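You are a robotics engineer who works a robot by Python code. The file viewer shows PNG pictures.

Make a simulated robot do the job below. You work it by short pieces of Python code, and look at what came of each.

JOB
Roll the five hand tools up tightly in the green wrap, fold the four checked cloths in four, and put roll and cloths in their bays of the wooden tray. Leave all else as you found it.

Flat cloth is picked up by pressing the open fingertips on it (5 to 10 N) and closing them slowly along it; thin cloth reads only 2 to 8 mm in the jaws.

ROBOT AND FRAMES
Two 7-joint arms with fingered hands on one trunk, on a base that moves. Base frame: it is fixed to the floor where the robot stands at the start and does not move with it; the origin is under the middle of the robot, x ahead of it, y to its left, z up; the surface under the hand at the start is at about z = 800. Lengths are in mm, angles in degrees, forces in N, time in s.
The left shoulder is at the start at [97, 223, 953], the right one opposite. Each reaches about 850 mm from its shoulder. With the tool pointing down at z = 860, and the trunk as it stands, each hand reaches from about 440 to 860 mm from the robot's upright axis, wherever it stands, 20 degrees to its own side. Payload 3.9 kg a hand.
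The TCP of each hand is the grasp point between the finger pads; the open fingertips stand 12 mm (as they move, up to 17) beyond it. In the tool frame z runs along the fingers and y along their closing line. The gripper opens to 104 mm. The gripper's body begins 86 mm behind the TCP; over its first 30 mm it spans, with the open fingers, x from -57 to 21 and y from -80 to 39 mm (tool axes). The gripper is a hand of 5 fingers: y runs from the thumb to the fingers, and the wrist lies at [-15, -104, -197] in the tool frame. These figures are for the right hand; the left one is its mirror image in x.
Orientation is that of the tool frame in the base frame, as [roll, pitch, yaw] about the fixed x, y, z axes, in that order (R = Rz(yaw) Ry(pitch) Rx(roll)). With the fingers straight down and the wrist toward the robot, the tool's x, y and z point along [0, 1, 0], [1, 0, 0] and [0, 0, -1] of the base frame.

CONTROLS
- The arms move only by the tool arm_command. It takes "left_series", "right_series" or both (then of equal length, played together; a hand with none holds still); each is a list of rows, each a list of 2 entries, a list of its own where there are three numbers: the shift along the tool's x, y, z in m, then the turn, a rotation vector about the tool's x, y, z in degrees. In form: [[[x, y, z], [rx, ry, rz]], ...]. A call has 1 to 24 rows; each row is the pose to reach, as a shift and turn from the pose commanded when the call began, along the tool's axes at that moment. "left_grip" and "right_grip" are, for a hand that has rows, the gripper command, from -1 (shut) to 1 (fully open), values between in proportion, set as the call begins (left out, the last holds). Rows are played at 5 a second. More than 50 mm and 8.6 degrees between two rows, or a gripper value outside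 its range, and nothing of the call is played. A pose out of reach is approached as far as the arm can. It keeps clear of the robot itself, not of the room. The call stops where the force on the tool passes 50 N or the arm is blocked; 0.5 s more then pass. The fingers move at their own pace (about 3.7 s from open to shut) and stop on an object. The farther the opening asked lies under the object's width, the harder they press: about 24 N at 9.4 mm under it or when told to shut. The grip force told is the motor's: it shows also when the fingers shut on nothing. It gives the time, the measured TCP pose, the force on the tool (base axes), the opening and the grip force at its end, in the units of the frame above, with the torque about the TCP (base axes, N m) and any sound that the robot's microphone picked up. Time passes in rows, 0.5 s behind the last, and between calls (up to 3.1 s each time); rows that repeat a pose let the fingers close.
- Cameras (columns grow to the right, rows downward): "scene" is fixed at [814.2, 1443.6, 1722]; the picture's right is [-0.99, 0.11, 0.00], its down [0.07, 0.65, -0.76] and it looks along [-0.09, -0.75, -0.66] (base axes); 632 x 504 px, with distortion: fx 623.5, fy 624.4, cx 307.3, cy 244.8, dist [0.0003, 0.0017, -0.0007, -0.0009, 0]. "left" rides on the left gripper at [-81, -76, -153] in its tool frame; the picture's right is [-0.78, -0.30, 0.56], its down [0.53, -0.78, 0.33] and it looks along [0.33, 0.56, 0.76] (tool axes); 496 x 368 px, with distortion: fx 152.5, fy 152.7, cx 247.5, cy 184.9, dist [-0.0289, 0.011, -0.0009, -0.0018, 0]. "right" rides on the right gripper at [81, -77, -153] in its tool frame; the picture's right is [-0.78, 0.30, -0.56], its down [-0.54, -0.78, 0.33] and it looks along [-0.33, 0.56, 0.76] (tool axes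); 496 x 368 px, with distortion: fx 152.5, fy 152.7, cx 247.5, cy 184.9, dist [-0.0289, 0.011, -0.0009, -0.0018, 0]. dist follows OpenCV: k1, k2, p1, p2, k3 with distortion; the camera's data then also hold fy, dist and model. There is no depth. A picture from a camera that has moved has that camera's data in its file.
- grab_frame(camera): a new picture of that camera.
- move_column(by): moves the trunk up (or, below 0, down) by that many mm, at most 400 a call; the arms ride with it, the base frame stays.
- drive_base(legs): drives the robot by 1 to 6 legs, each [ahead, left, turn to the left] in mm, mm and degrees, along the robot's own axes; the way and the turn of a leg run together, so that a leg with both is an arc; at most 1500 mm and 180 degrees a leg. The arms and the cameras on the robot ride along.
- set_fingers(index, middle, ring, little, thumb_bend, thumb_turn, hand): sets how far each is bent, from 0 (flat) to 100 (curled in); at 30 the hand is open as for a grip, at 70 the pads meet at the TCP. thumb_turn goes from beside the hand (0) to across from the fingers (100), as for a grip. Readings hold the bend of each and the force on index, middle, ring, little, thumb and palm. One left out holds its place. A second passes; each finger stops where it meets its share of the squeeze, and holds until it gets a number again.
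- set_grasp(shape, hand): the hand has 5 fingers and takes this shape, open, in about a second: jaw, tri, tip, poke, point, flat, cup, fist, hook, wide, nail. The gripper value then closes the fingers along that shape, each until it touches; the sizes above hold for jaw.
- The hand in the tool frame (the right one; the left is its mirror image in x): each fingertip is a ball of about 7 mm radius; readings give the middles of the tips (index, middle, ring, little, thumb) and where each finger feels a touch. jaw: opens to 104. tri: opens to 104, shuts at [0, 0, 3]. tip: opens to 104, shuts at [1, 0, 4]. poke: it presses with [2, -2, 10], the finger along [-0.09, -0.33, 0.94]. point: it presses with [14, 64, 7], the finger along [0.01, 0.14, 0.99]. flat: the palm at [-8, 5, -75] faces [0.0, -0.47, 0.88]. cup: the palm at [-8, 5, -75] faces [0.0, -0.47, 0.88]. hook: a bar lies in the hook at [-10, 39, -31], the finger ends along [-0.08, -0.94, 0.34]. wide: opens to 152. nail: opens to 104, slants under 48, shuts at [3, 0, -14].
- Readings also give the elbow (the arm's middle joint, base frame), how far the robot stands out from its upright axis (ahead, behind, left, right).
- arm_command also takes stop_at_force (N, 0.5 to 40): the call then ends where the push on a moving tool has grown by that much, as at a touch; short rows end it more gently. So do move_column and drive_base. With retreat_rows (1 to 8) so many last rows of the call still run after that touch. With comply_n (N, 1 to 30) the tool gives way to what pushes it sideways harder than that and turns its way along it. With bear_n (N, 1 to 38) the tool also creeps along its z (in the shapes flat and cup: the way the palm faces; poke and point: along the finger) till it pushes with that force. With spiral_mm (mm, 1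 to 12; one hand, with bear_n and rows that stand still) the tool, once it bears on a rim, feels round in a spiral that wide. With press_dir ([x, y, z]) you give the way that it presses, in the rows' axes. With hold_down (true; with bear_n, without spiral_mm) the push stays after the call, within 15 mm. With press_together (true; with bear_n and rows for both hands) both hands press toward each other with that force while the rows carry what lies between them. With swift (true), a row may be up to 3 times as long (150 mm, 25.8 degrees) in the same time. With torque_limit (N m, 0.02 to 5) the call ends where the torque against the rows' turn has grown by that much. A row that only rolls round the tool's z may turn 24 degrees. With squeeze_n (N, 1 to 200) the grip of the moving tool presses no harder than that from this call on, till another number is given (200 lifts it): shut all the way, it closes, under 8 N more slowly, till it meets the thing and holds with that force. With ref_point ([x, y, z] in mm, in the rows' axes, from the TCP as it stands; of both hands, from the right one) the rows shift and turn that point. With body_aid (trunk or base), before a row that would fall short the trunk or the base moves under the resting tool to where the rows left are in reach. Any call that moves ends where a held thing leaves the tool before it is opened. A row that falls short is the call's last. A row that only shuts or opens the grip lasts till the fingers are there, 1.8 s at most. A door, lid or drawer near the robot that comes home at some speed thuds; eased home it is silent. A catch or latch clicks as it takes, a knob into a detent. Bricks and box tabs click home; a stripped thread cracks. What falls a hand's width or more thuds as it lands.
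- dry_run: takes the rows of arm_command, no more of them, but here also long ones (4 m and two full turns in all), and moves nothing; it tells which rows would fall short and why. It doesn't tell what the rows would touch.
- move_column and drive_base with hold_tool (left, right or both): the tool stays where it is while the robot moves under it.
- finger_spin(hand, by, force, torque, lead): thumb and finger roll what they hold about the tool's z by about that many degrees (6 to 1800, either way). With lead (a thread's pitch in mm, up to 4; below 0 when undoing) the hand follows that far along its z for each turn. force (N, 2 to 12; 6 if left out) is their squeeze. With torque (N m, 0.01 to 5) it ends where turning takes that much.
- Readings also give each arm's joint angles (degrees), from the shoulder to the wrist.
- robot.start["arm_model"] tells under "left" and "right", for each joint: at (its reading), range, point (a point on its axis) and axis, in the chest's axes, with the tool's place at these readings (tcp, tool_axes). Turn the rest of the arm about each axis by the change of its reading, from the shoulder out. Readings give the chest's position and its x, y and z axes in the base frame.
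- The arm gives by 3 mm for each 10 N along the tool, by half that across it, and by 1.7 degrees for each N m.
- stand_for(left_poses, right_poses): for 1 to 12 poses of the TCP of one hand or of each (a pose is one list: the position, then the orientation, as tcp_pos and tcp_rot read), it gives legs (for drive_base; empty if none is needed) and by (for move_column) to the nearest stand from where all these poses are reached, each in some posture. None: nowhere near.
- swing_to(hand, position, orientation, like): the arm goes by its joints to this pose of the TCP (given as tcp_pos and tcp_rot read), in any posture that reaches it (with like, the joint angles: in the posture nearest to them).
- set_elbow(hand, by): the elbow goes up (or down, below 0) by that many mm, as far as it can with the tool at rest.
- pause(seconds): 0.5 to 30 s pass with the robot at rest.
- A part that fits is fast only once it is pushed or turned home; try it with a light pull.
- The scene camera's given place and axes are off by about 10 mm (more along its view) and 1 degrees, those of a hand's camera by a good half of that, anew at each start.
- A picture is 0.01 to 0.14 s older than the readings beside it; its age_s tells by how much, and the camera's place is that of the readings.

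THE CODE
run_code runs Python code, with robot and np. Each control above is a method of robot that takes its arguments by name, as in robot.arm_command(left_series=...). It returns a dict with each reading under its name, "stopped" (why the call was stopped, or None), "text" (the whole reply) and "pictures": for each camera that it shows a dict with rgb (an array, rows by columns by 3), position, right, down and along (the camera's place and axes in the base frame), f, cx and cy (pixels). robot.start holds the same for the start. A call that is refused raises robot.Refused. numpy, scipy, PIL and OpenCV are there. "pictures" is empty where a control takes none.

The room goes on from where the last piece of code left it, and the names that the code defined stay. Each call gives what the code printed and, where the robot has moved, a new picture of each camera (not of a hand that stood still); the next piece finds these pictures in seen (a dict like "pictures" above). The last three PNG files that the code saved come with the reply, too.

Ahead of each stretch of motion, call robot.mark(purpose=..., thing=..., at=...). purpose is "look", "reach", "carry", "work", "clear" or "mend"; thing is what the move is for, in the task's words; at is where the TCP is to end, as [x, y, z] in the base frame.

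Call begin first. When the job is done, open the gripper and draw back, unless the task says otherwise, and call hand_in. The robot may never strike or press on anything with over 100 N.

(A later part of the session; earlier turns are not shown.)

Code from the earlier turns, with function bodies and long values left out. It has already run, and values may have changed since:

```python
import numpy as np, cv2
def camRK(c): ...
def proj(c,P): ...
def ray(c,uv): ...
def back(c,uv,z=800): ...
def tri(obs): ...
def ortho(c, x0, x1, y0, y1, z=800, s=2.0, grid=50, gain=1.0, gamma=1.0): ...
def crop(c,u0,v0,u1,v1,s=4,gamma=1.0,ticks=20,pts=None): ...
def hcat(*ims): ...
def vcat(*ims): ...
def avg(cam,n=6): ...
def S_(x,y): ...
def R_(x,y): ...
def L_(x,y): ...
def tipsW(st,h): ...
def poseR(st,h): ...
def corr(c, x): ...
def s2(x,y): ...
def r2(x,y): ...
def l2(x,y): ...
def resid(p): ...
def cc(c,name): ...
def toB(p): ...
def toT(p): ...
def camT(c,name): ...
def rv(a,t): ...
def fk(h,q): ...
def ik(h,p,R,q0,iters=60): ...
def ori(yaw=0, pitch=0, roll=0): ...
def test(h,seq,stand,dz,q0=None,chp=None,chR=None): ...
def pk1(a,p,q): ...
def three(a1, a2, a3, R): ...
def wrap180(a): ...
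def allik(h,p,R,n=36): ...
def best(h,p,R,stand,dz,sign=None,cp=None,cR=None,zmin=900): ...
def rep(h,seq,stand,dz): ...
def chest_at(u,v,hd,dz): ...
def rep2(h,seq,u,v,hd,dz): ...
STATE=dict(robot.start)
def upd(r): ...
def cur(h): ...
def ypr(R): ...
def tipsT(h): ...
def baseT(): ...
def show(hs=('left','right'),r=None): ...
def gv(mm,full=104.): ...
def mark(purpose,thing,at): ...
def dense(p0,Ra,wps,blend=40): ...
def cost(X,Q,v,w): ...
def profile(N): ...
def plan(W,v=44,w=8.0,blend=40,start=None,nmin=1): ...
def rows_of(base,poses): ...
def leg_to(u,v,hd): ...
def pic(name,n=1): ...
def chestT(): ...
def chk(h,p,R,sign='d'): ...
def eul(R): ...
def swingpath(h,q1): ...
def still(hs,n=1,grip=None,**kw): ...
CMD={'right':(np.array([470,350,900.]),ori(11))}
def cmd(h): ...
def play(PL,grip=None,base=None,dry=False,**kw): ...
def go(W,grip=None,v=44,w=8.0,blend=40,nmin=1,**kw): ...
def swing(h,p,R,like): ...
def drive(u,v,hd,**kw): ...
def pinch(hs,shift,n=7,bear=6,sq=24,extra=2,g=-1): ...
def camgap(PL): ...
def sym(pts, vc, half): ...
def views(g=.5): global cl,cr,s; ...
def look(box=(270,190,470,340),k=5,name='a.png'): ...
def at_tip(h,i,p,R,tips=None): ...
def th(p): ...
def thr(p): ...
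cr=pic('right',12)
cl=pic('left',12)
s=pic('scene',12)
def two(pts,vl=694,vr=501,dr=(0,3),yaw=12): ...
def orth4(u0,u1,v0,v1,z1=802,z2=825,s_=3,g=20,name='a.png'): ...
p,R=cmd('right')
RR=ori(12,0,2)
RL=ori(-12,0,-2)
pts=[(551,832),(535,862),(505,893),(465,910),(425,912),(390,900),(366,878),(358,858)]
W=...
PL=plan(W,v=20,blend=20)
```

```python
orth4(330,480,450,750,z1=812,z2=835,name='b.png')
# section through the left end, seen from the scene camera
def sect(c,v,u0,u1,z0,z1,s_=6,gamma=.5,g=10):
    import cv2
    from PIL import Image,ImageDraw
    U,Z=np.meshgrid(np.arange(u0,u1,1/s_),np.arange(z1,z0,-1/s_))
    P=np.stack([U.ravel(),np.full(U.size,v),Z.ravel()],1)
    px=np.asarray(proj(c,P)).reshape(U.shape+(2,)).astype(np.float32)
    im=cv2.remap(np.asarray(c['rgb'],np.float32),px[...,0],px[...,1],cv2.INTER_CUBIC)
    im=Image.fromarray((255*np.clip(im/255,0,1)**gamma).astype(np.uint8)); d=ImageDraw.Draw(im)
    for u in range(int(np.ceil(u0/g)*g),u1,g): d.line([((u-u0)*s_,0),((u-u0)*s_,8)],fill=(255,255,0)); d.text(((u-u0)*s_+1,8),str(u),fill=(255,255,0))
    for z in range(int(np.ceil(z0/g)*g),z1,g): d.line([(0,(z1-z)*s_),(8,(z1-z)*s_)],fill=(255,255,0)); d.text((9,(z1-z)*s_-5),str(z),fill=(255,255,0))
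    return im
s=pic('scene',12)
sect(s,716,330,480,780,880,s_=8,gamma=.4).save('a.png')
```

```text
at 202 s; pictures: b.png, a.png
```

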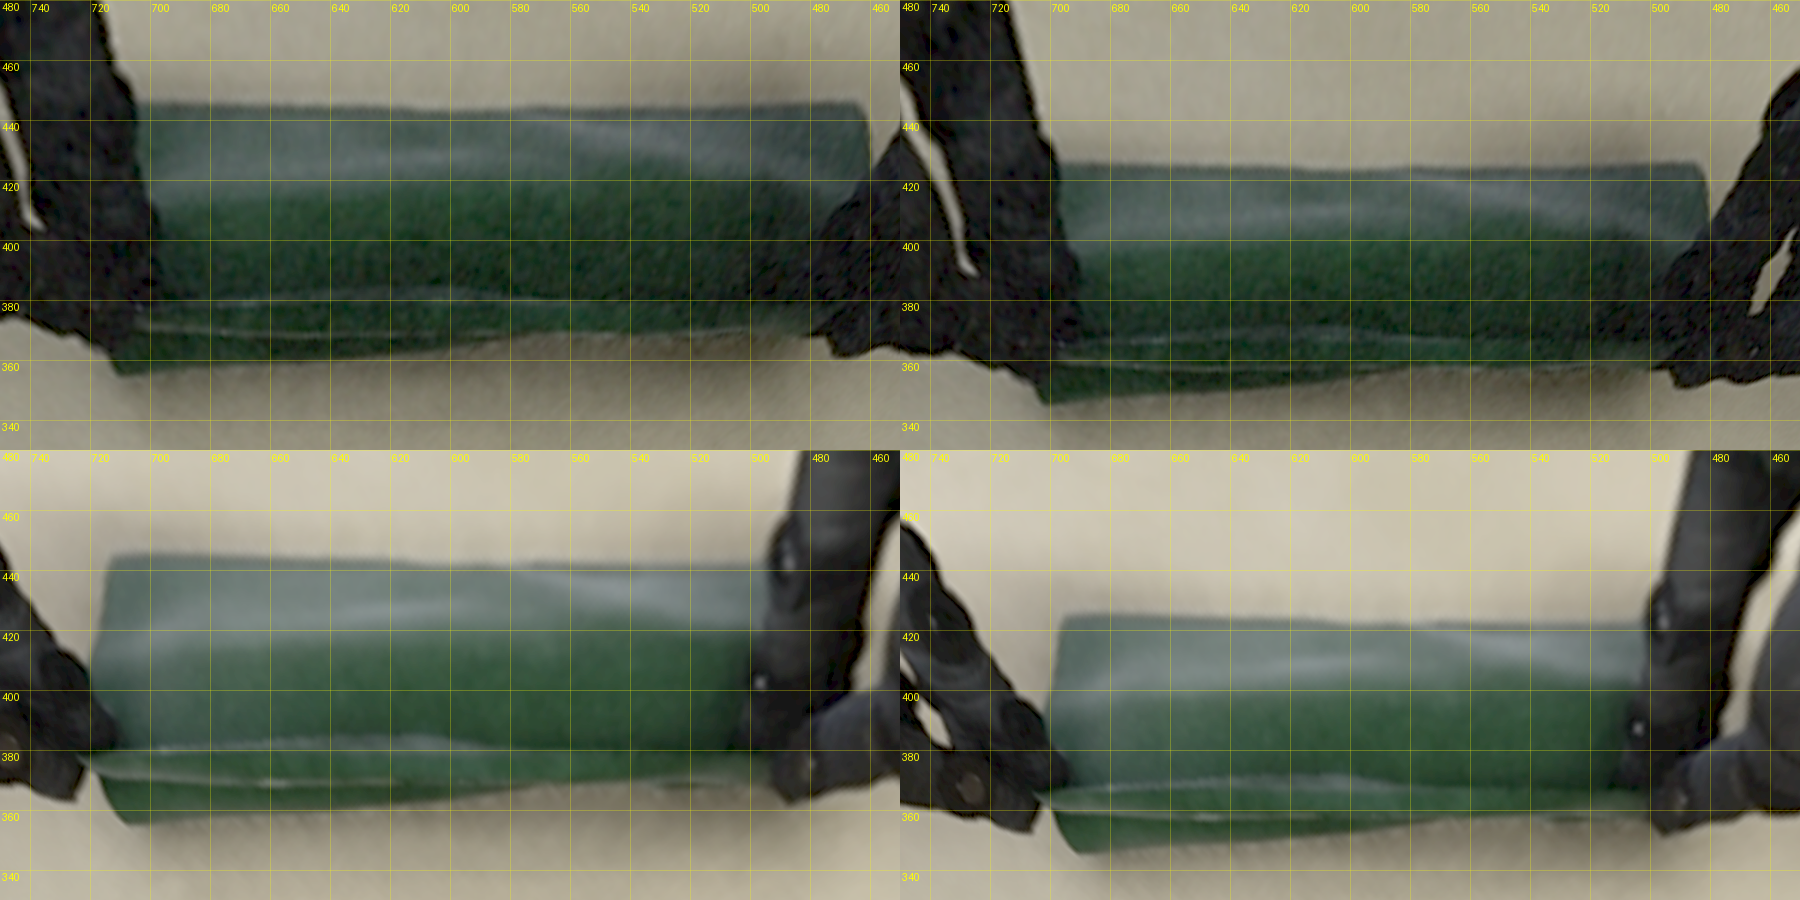

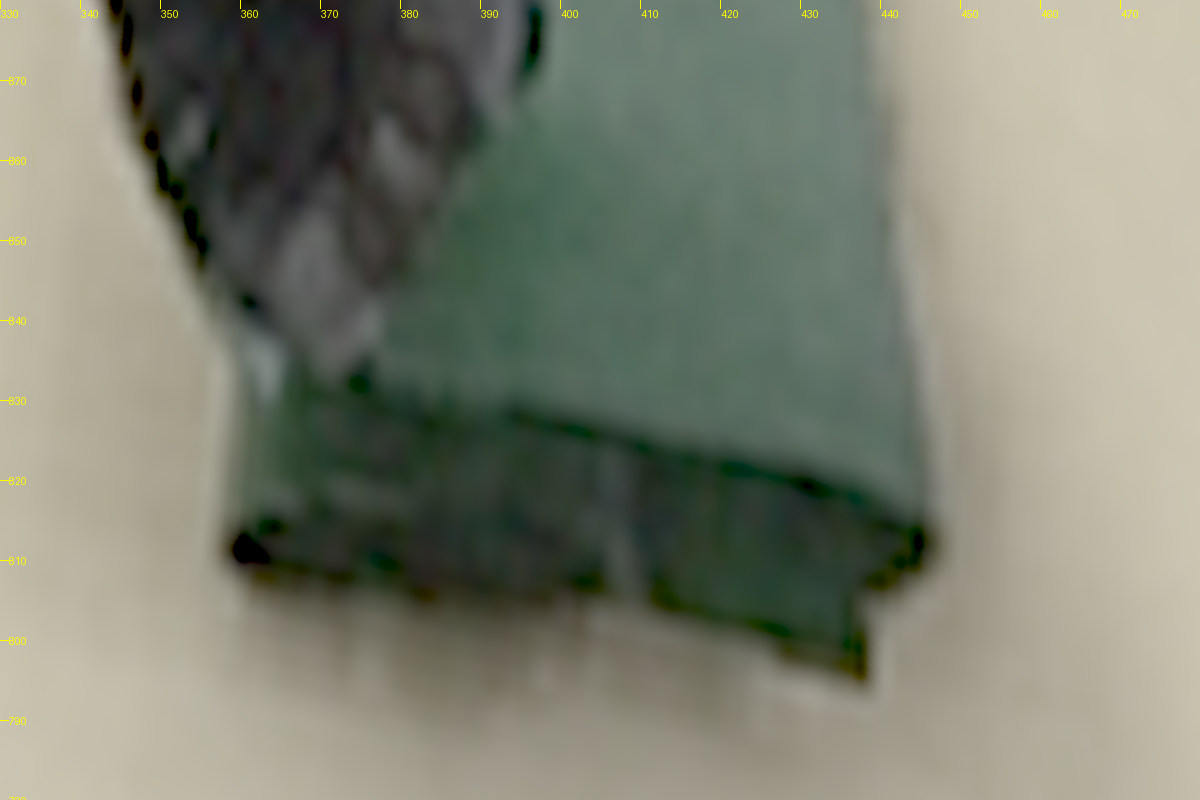

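```python
mark('work','green wrap',(350,600,842))
r=go({'left':[((350,698,845),RL)],'right':[((351,502.5,845),RR)]},v=10)
mark('clear','green wrap',(318,600,838))
W={'left':[((335,697,839),RL),((317,697,839),RL)],'right':[((336,503.5,839),RR),((318,503.5,839),RR)]}
r=go(W,grip={'left':gv(24),'right':gv(24)},v=8,blend=10)
views()
vcat(hcat(crop(cr,30,30,360,300,s=2.8,gamma=.5,ticks=0),crop(cl,136,30,466,300,s=2.8,gamma=.45,ticks=0)),crop(s,310,200,460,330,s=6,gamma=.5,ticks=0)).save('a.png')
orth4(310,470,450,750,z1=803,z2=825,name='b.png')
```

```text
left T [349.8 698.9 841.7] ypr [-11.8   0.3  -2. ] F [-0.  -2.2  0.3] gap 0.0 gf 24.5 ff [0.0, 0.0, 0.1, 0.0, 0.0, 0.1] q [ 85.  44. -94. 126.  42. -73.  78.]
right T [349.9 501.7 842.3] ypr [11.6  0.4  2. ] F [ 0.1  1.8 -0.1] gap 0.0 gf 24.6 ff [0.0, 0.0, 0.0, 0.1, 0.0, 0.1] q [ 107.   39. -119.  126.   44.  -61.   93.]
left T [316.7 698.7 835.6] ypr [-11.7   0.3  -2. ] F [0. 0. 0.] gap 24.8 gf 0.0 ff [0.0, 0.1, 0.0, 0.0, 0.0, 0.1] q [ 84.  45. -96. 132.  39. -76.  83.]
right T [317.7 502.4 836.8] ypr [11.6  0.4  2. ] F [ 0.1 -0.1  0. ] gap 23.4 gf 0.1 ff [0.1, 0.0, 0.1, 0.0, 0.1, 0.0] q [ 106.   40. -120.  132.   41.  -65.   98.]
at 204 s; pictures: scene, right, left, a.png, b.png
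```

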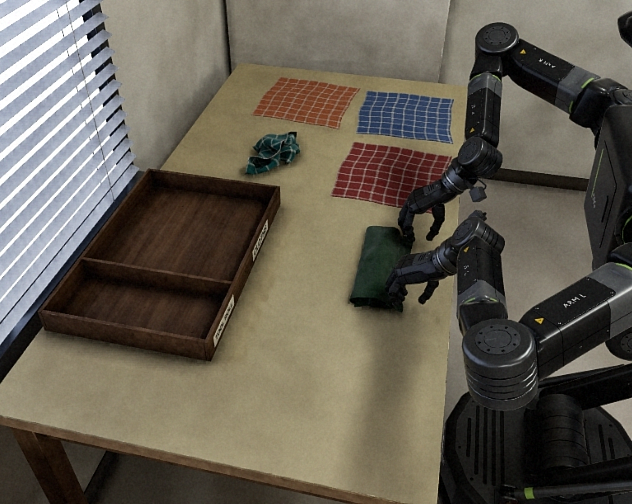

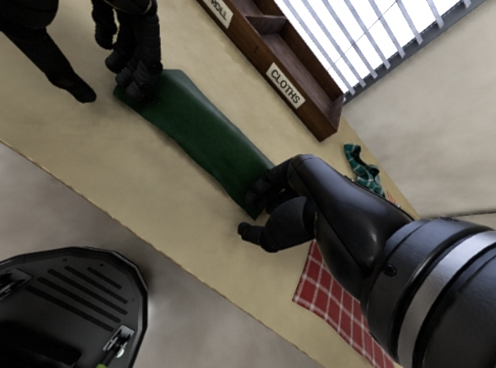

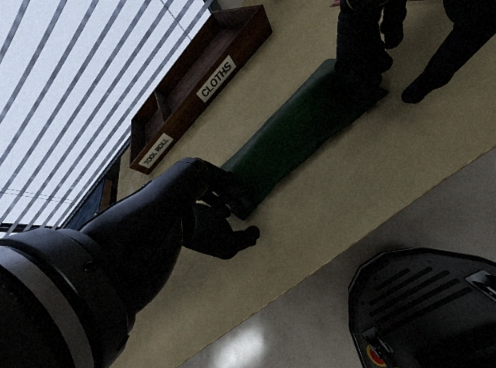

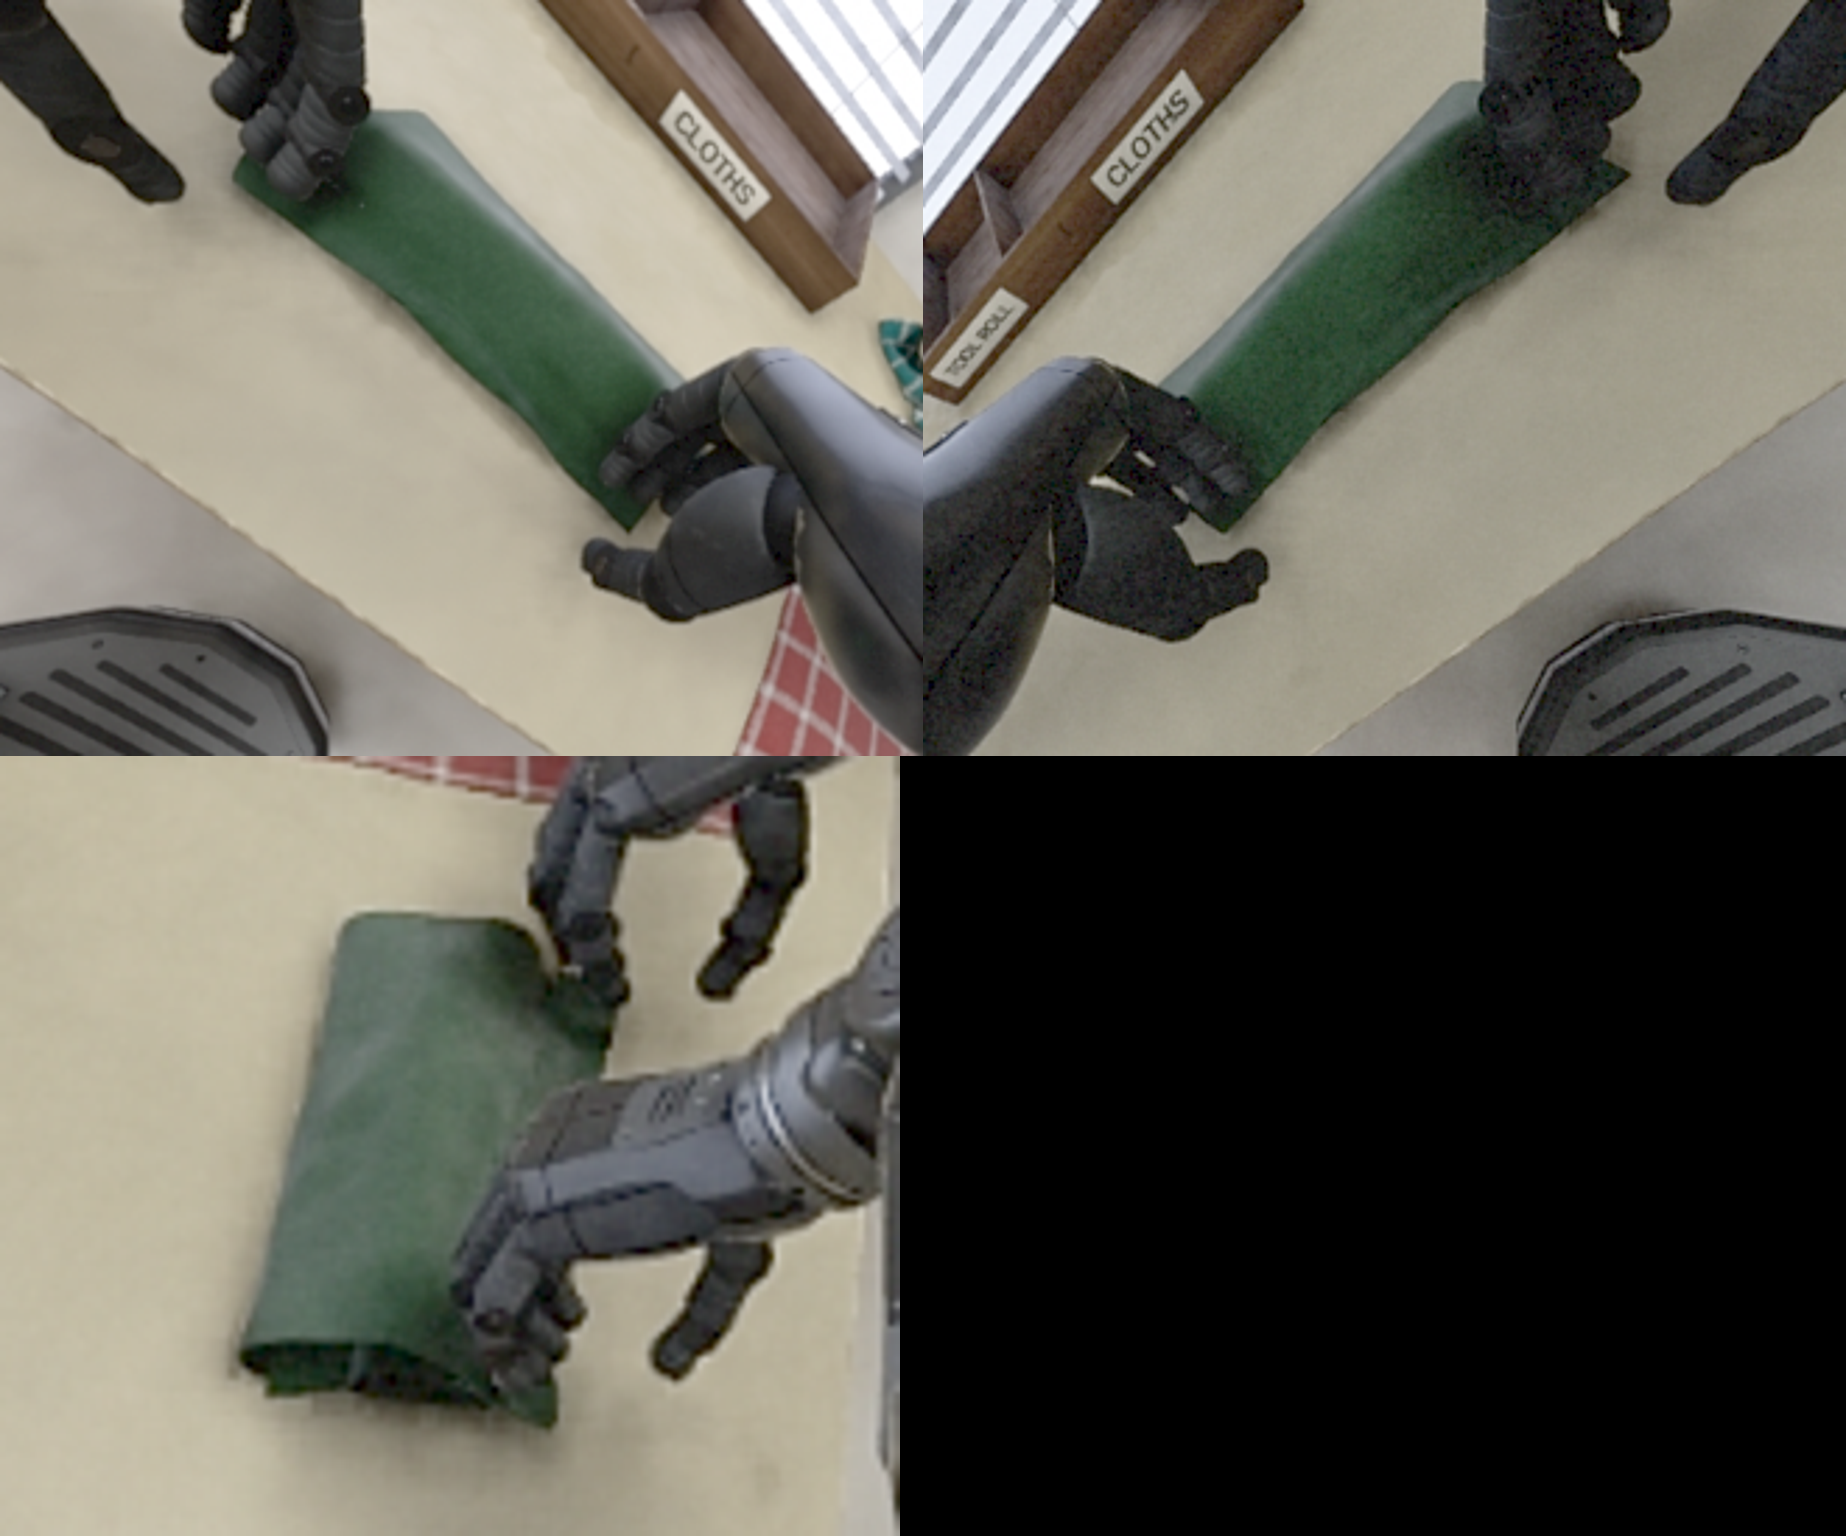

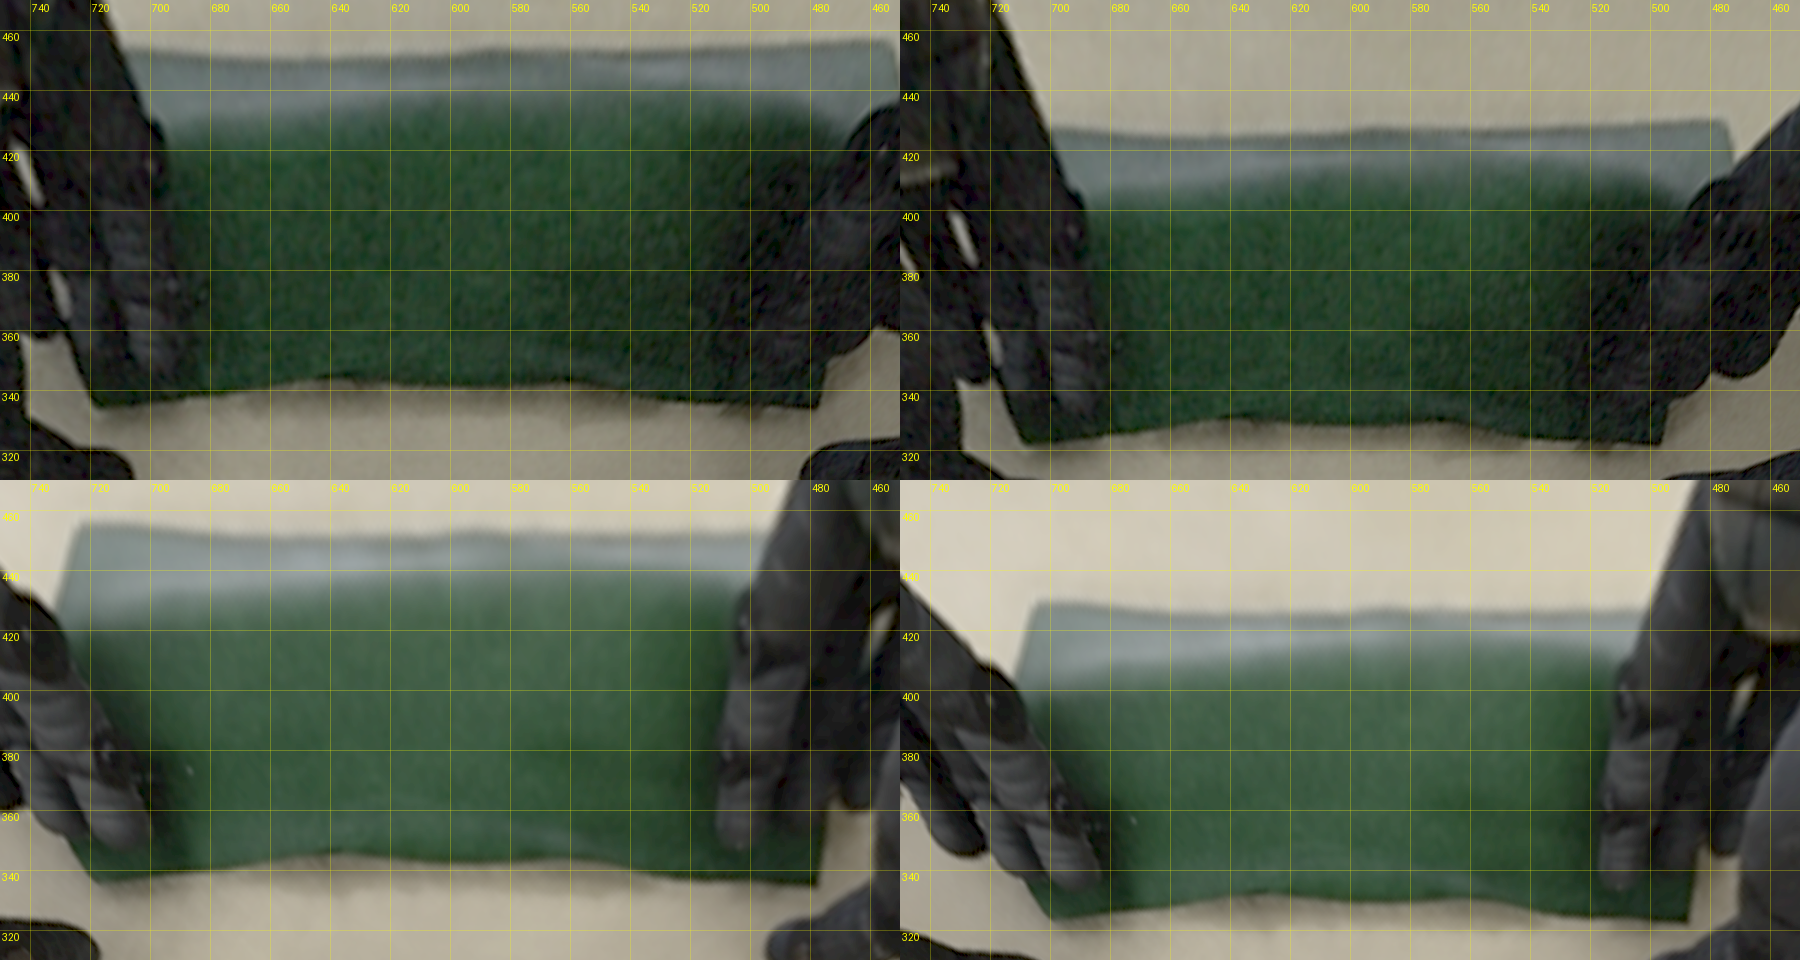

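```python
s=pic('scene',16)
vcat(sect(s,716,320,470,780,870,s_=7,gamma=.4),sect(s,472,320,470,780,870,s_=7,gamma=.4)).save('a.png')
vcat(hcat(sect(cl,472,320,470,780,870,s_=6,gamma=.4),sect(cr,716,320,470,780,870,s_=6,gamma=.4)),
     hcat(crop(cl,270,20,400,130,s=7,gamma=.35,ticks=0),crop(cr,100,50,230,160,s=7,gamma=.45,ticks=0))).save('b.png')
print(s['position'],cl['position'],cr['position'])
```

```text
[ 324.8 1630.2 1737.6] [231.2 638.6 988.8] [230.1 561.4 991.7]
at 204 s; pictures: a.png, b.png
```

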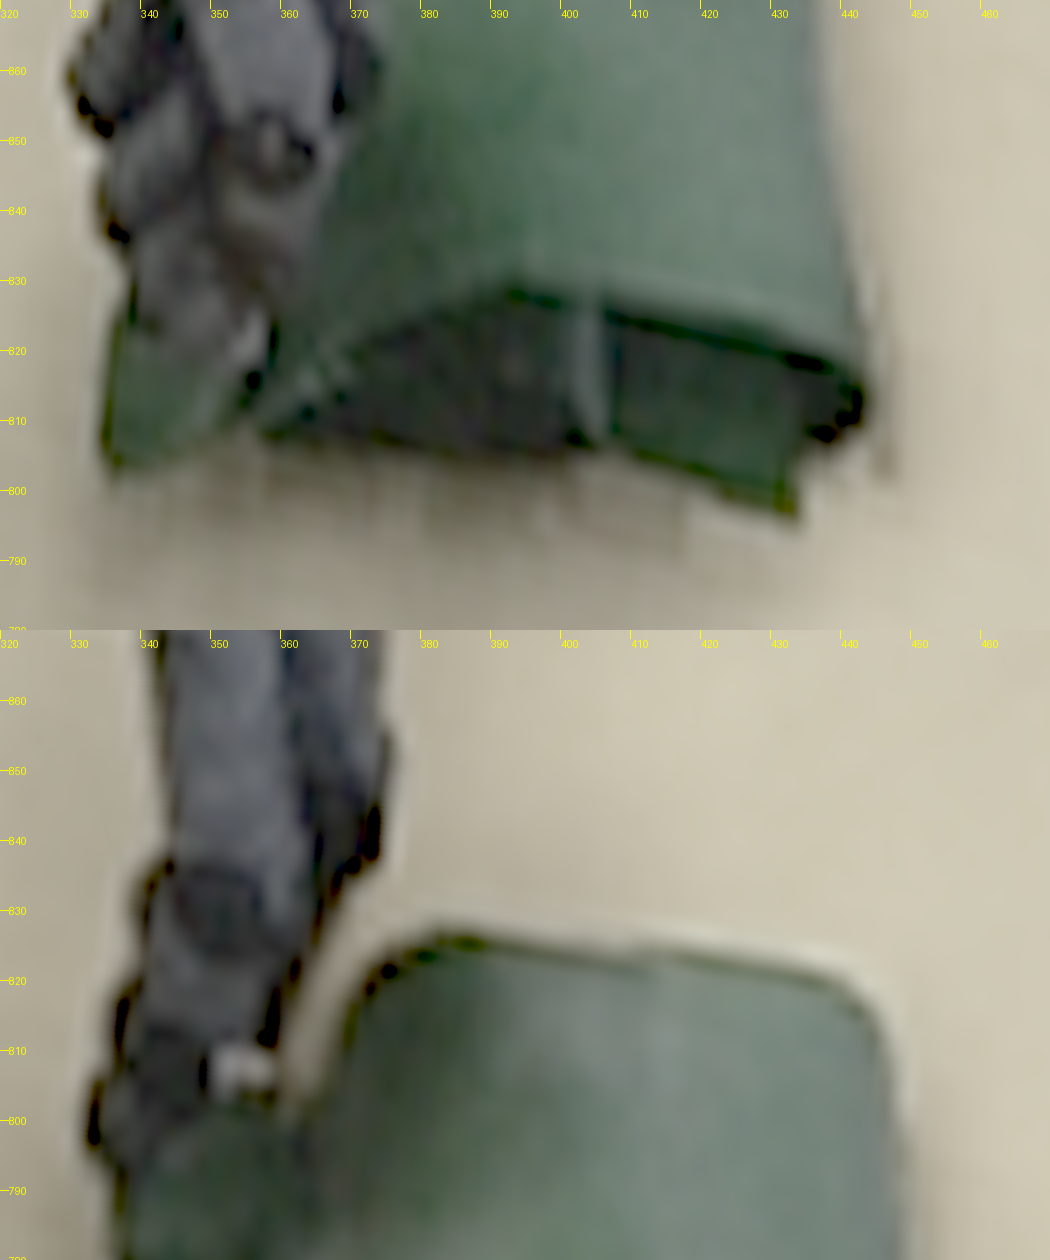

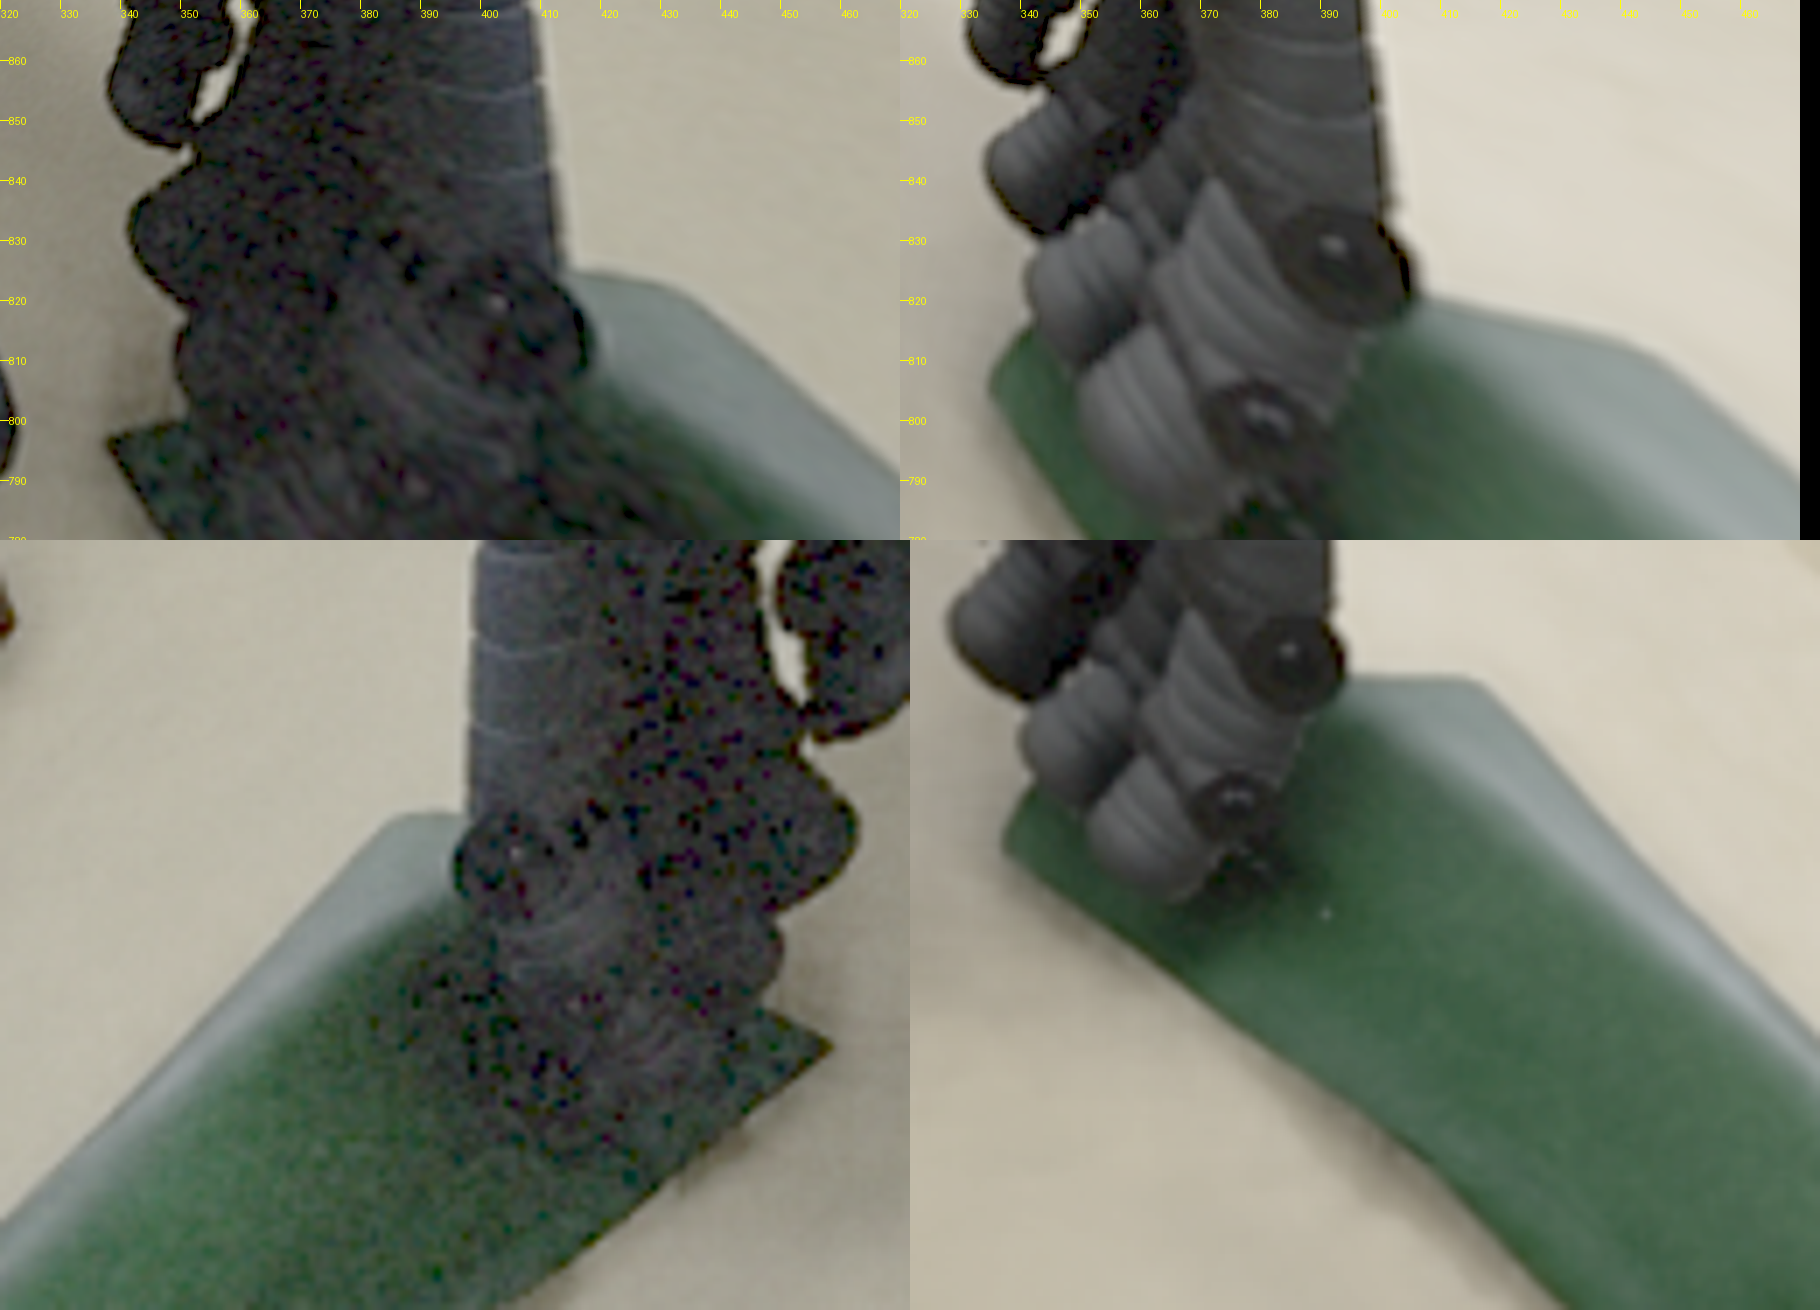

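```python
Rg=ori(1,7.5,8)
W={'right':[((318,506,866),None),((345,560,885),None),((397,618,878),Rg),((401,623,852),Rg),((401,623,826),Rg)],
   'left':[((316,706,866),None),((312,770,890),ori(-8,0,-6)),((312,800,892),ori(-6,0,-8))]}
PL=plan(W,v=14,start={h:cmd(h) for h in W},blend=20)
print(len(PL['right']),camgap(PL))
print([ (round(chk('left',*PL['left'][i])[0]) if isinstance(chk('left',*PL['left'][i]),tuple) else chk('left',*PL['left'][i])) for i in (0,8,-1)])
r=play(PL,dry=True)
```

```text
17 62.310368169165926
[11, 7, 6]
dry 17 every row is in reach
left fingertips at the last pose, as now bent (base frame): [[559.0, 652.0, 885.0], [566.0, 667.0, 883.0], [573.0, 683.0, 884.0], [582.0, 697.0, 894.0], [526.0, 673.0, 885.0]]
right fingertips at the last pose, as now bent (base frame): [[593.0, 467.0, 816.0], [588.0, 451.0, 814.0], [584.0, 435.0, 816.0], [582.0, 418.0, 825.0], [554.0, 473.0, 822.0]]
at 204 s; pictures: scene
```

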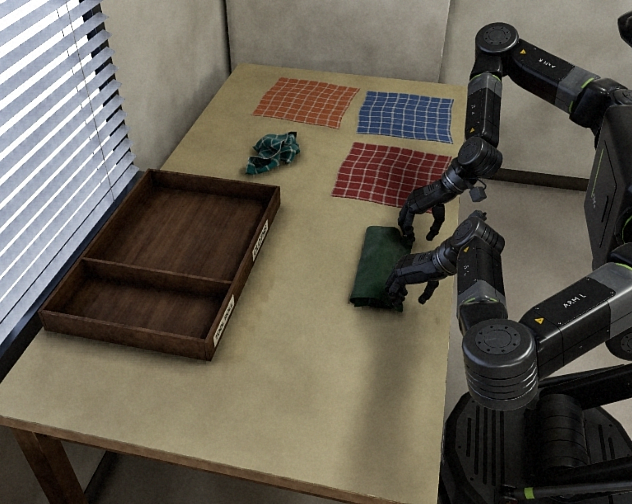

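```python
W['left']=[((317,715,868),None),((322,790,890),ori(-8,0,-6)),((325,840,892),ori(-3,0,-8))]
PL=plan(W,v=14,start={h:cmd(h) for h in W},blend=20)
print(len(PL['right']),camgap(PL))
mark('reach','green wrap',(401,623,823))
r=play(PL,grip={'right':1.0})
print(tipsT('right'))
views()
vcat(hcat(crop(cr,100,100,400,330,s=3,gamma=.5,ticks=0),crop(cl,246,30,496,260,s=3,gamma=.45,ticks=0)),crop(s,310,200,460,330,s=6,gamma=.5,ticks=0)).save('a.png')
orth4(310,470,450,750,z1=803,z2=825,name='b.png')
```

```text
17 76.00673870929793
right T [401.2 621.7 822.2] ypr [0.4 7.8 7.5] F [ 0.4 -0.1 -0.4] gap 102.9 gf 0.0 ff [0.0, 0.0, 0.1, 0.0, 0.0, 0.0] q [ 101.   16. -112.  101.   60.  -62.   99.]
left T [324.5 840.7 887.8] ypr [-3.   0.2 -7.8] F [-0.2 -0.2  0.2] gap 24.8 gf 0.1 ff [0.0, 0.0, 0.0, 0.1, 0.0, 0.1] q [ 89.  76. -90. 134.  55. -62.  67.]
[[455.5 629.1 811.8]
 [458.6 612.  808.7]
 [458.4 593.9 810.5]
 [457.5 577.3 827. ]
 [342.2 621.4 828.1]]
at 209 s; pictures: scene, right, left, a.png, b.png
```

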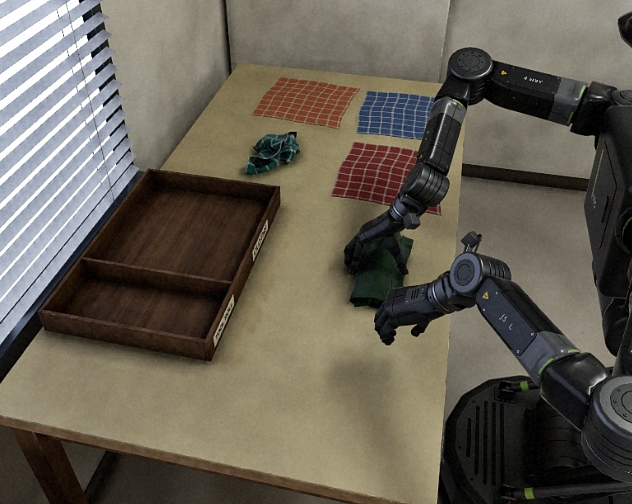

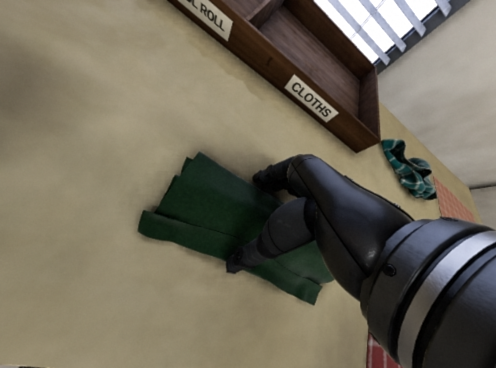

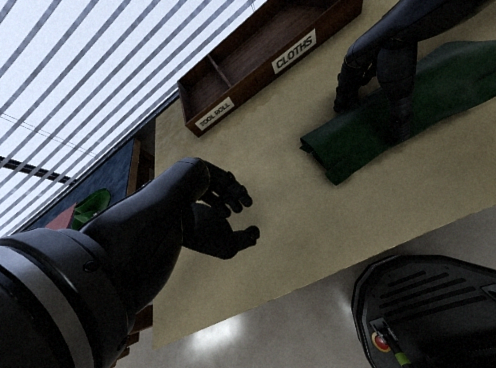

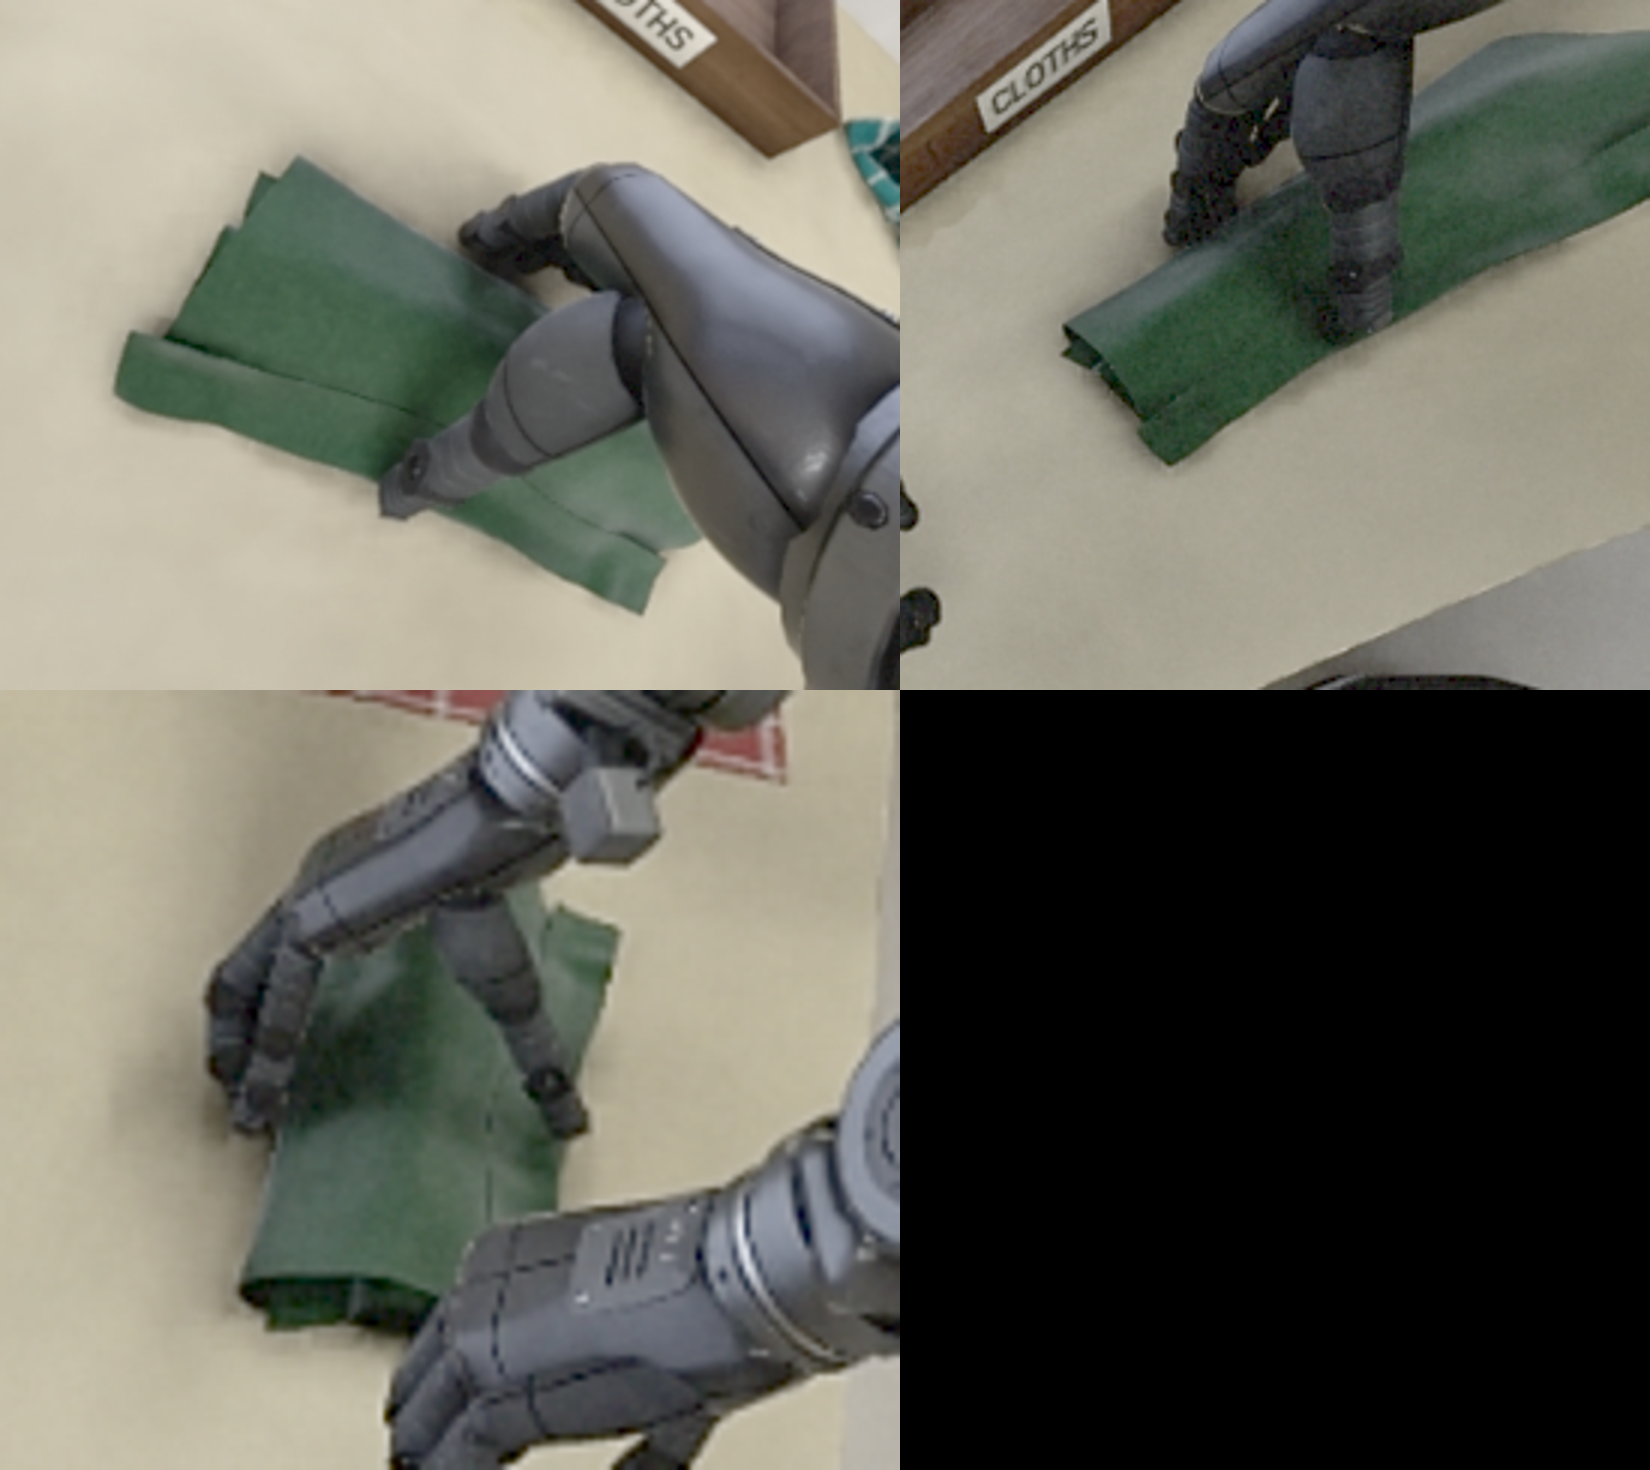

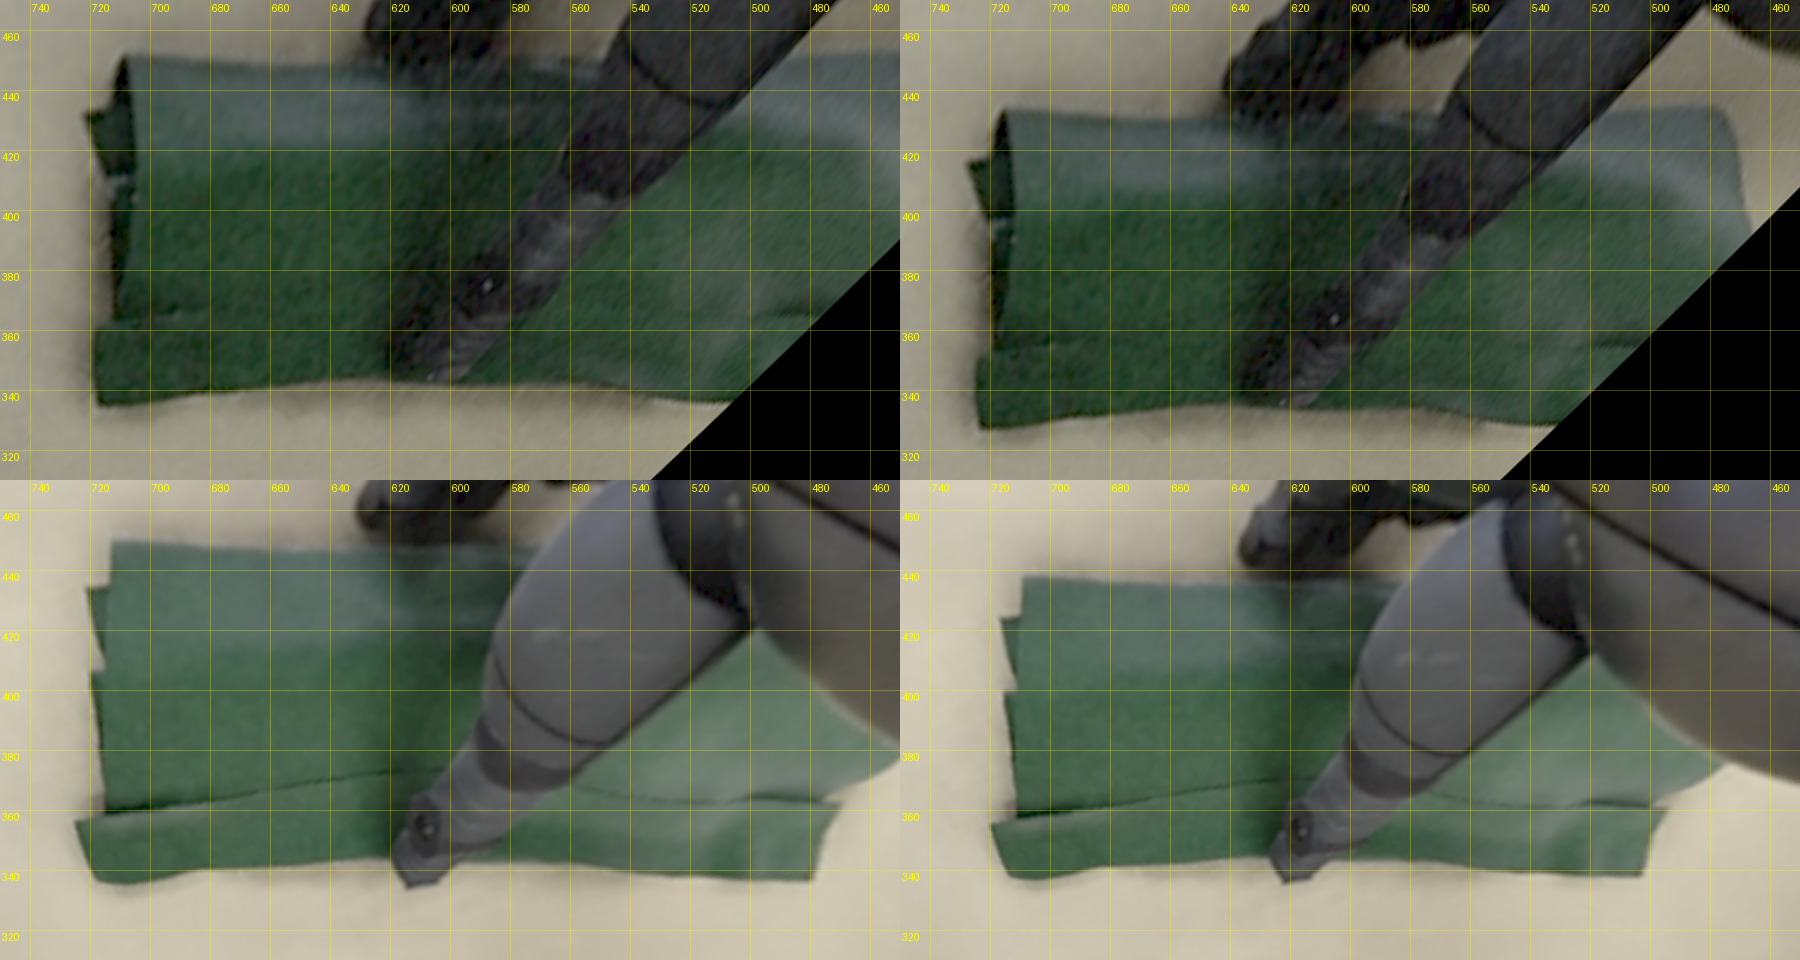

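```python
import inspect
TL=np.array(STATE['left_fingertips']); TR=TL*[-1,1,1]
TIP24={'left':TL,'right':TR}
RL=ori(0,5,-13); RR=ori(0,5,13)
def ft(h,p,R): return (np.array(p,float)-R@TIP24[h][1],R)
for h,R,v in (('left',RL,683),('right',RR,501)):
    p,_=ft(h,(354,v,811.5),R); print(h,p.round(1)); print((p+(R@TIP24[h].T).T).round(1))
    print([chk(h,*ft(h,(u,v,811.5),R)) for u in (356,330,305)])
```

```text
left [335.7 673.4 819.2]
[[353.3 667.2 815.4]
 [354.  683.  811.5]
 [356.4 701.5 810.4]
 [357.7 718.  819.4]
 [315.8 673.  818.7]]
[(19, array([ 54.,  38., -64., 124.,  35., -85.,  77.]), array([ 156., 1011.,  944.])), (14, array([ 54.,  40., -66., 129.,  34., -87.,  81.]), array([ 152., 1019.,  948.])), (9, array([ 55.,  41., -69., 134.,  32., -88.,  85.]), array([ 150., 1024.,  951.]))]
right [335.7 510.6 819.2]
[[353.3 516.8 815.4]
 [354.  501.  811.5]
 [356.4 482.5 810.4]
 [357.7 466.  819.4]
 [315.8 511.  818.7]]
[(18, array([ 109.,   37., -127.,  125.,   43.,  -54.,  114.]), array([ 214.,  191., 1167.])), (13, array([ 111.,   36., -130.,  130.,   39.,  -56.,  120.]), array([ 214.,  194., 1176.])), (9, array([ 113.,   35., -133.,  135.,   36.,  -58.,  126.]), array([ 216.,  200., 1185.]))]
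at 209 s; pictures: none, as the robot has not moved
```

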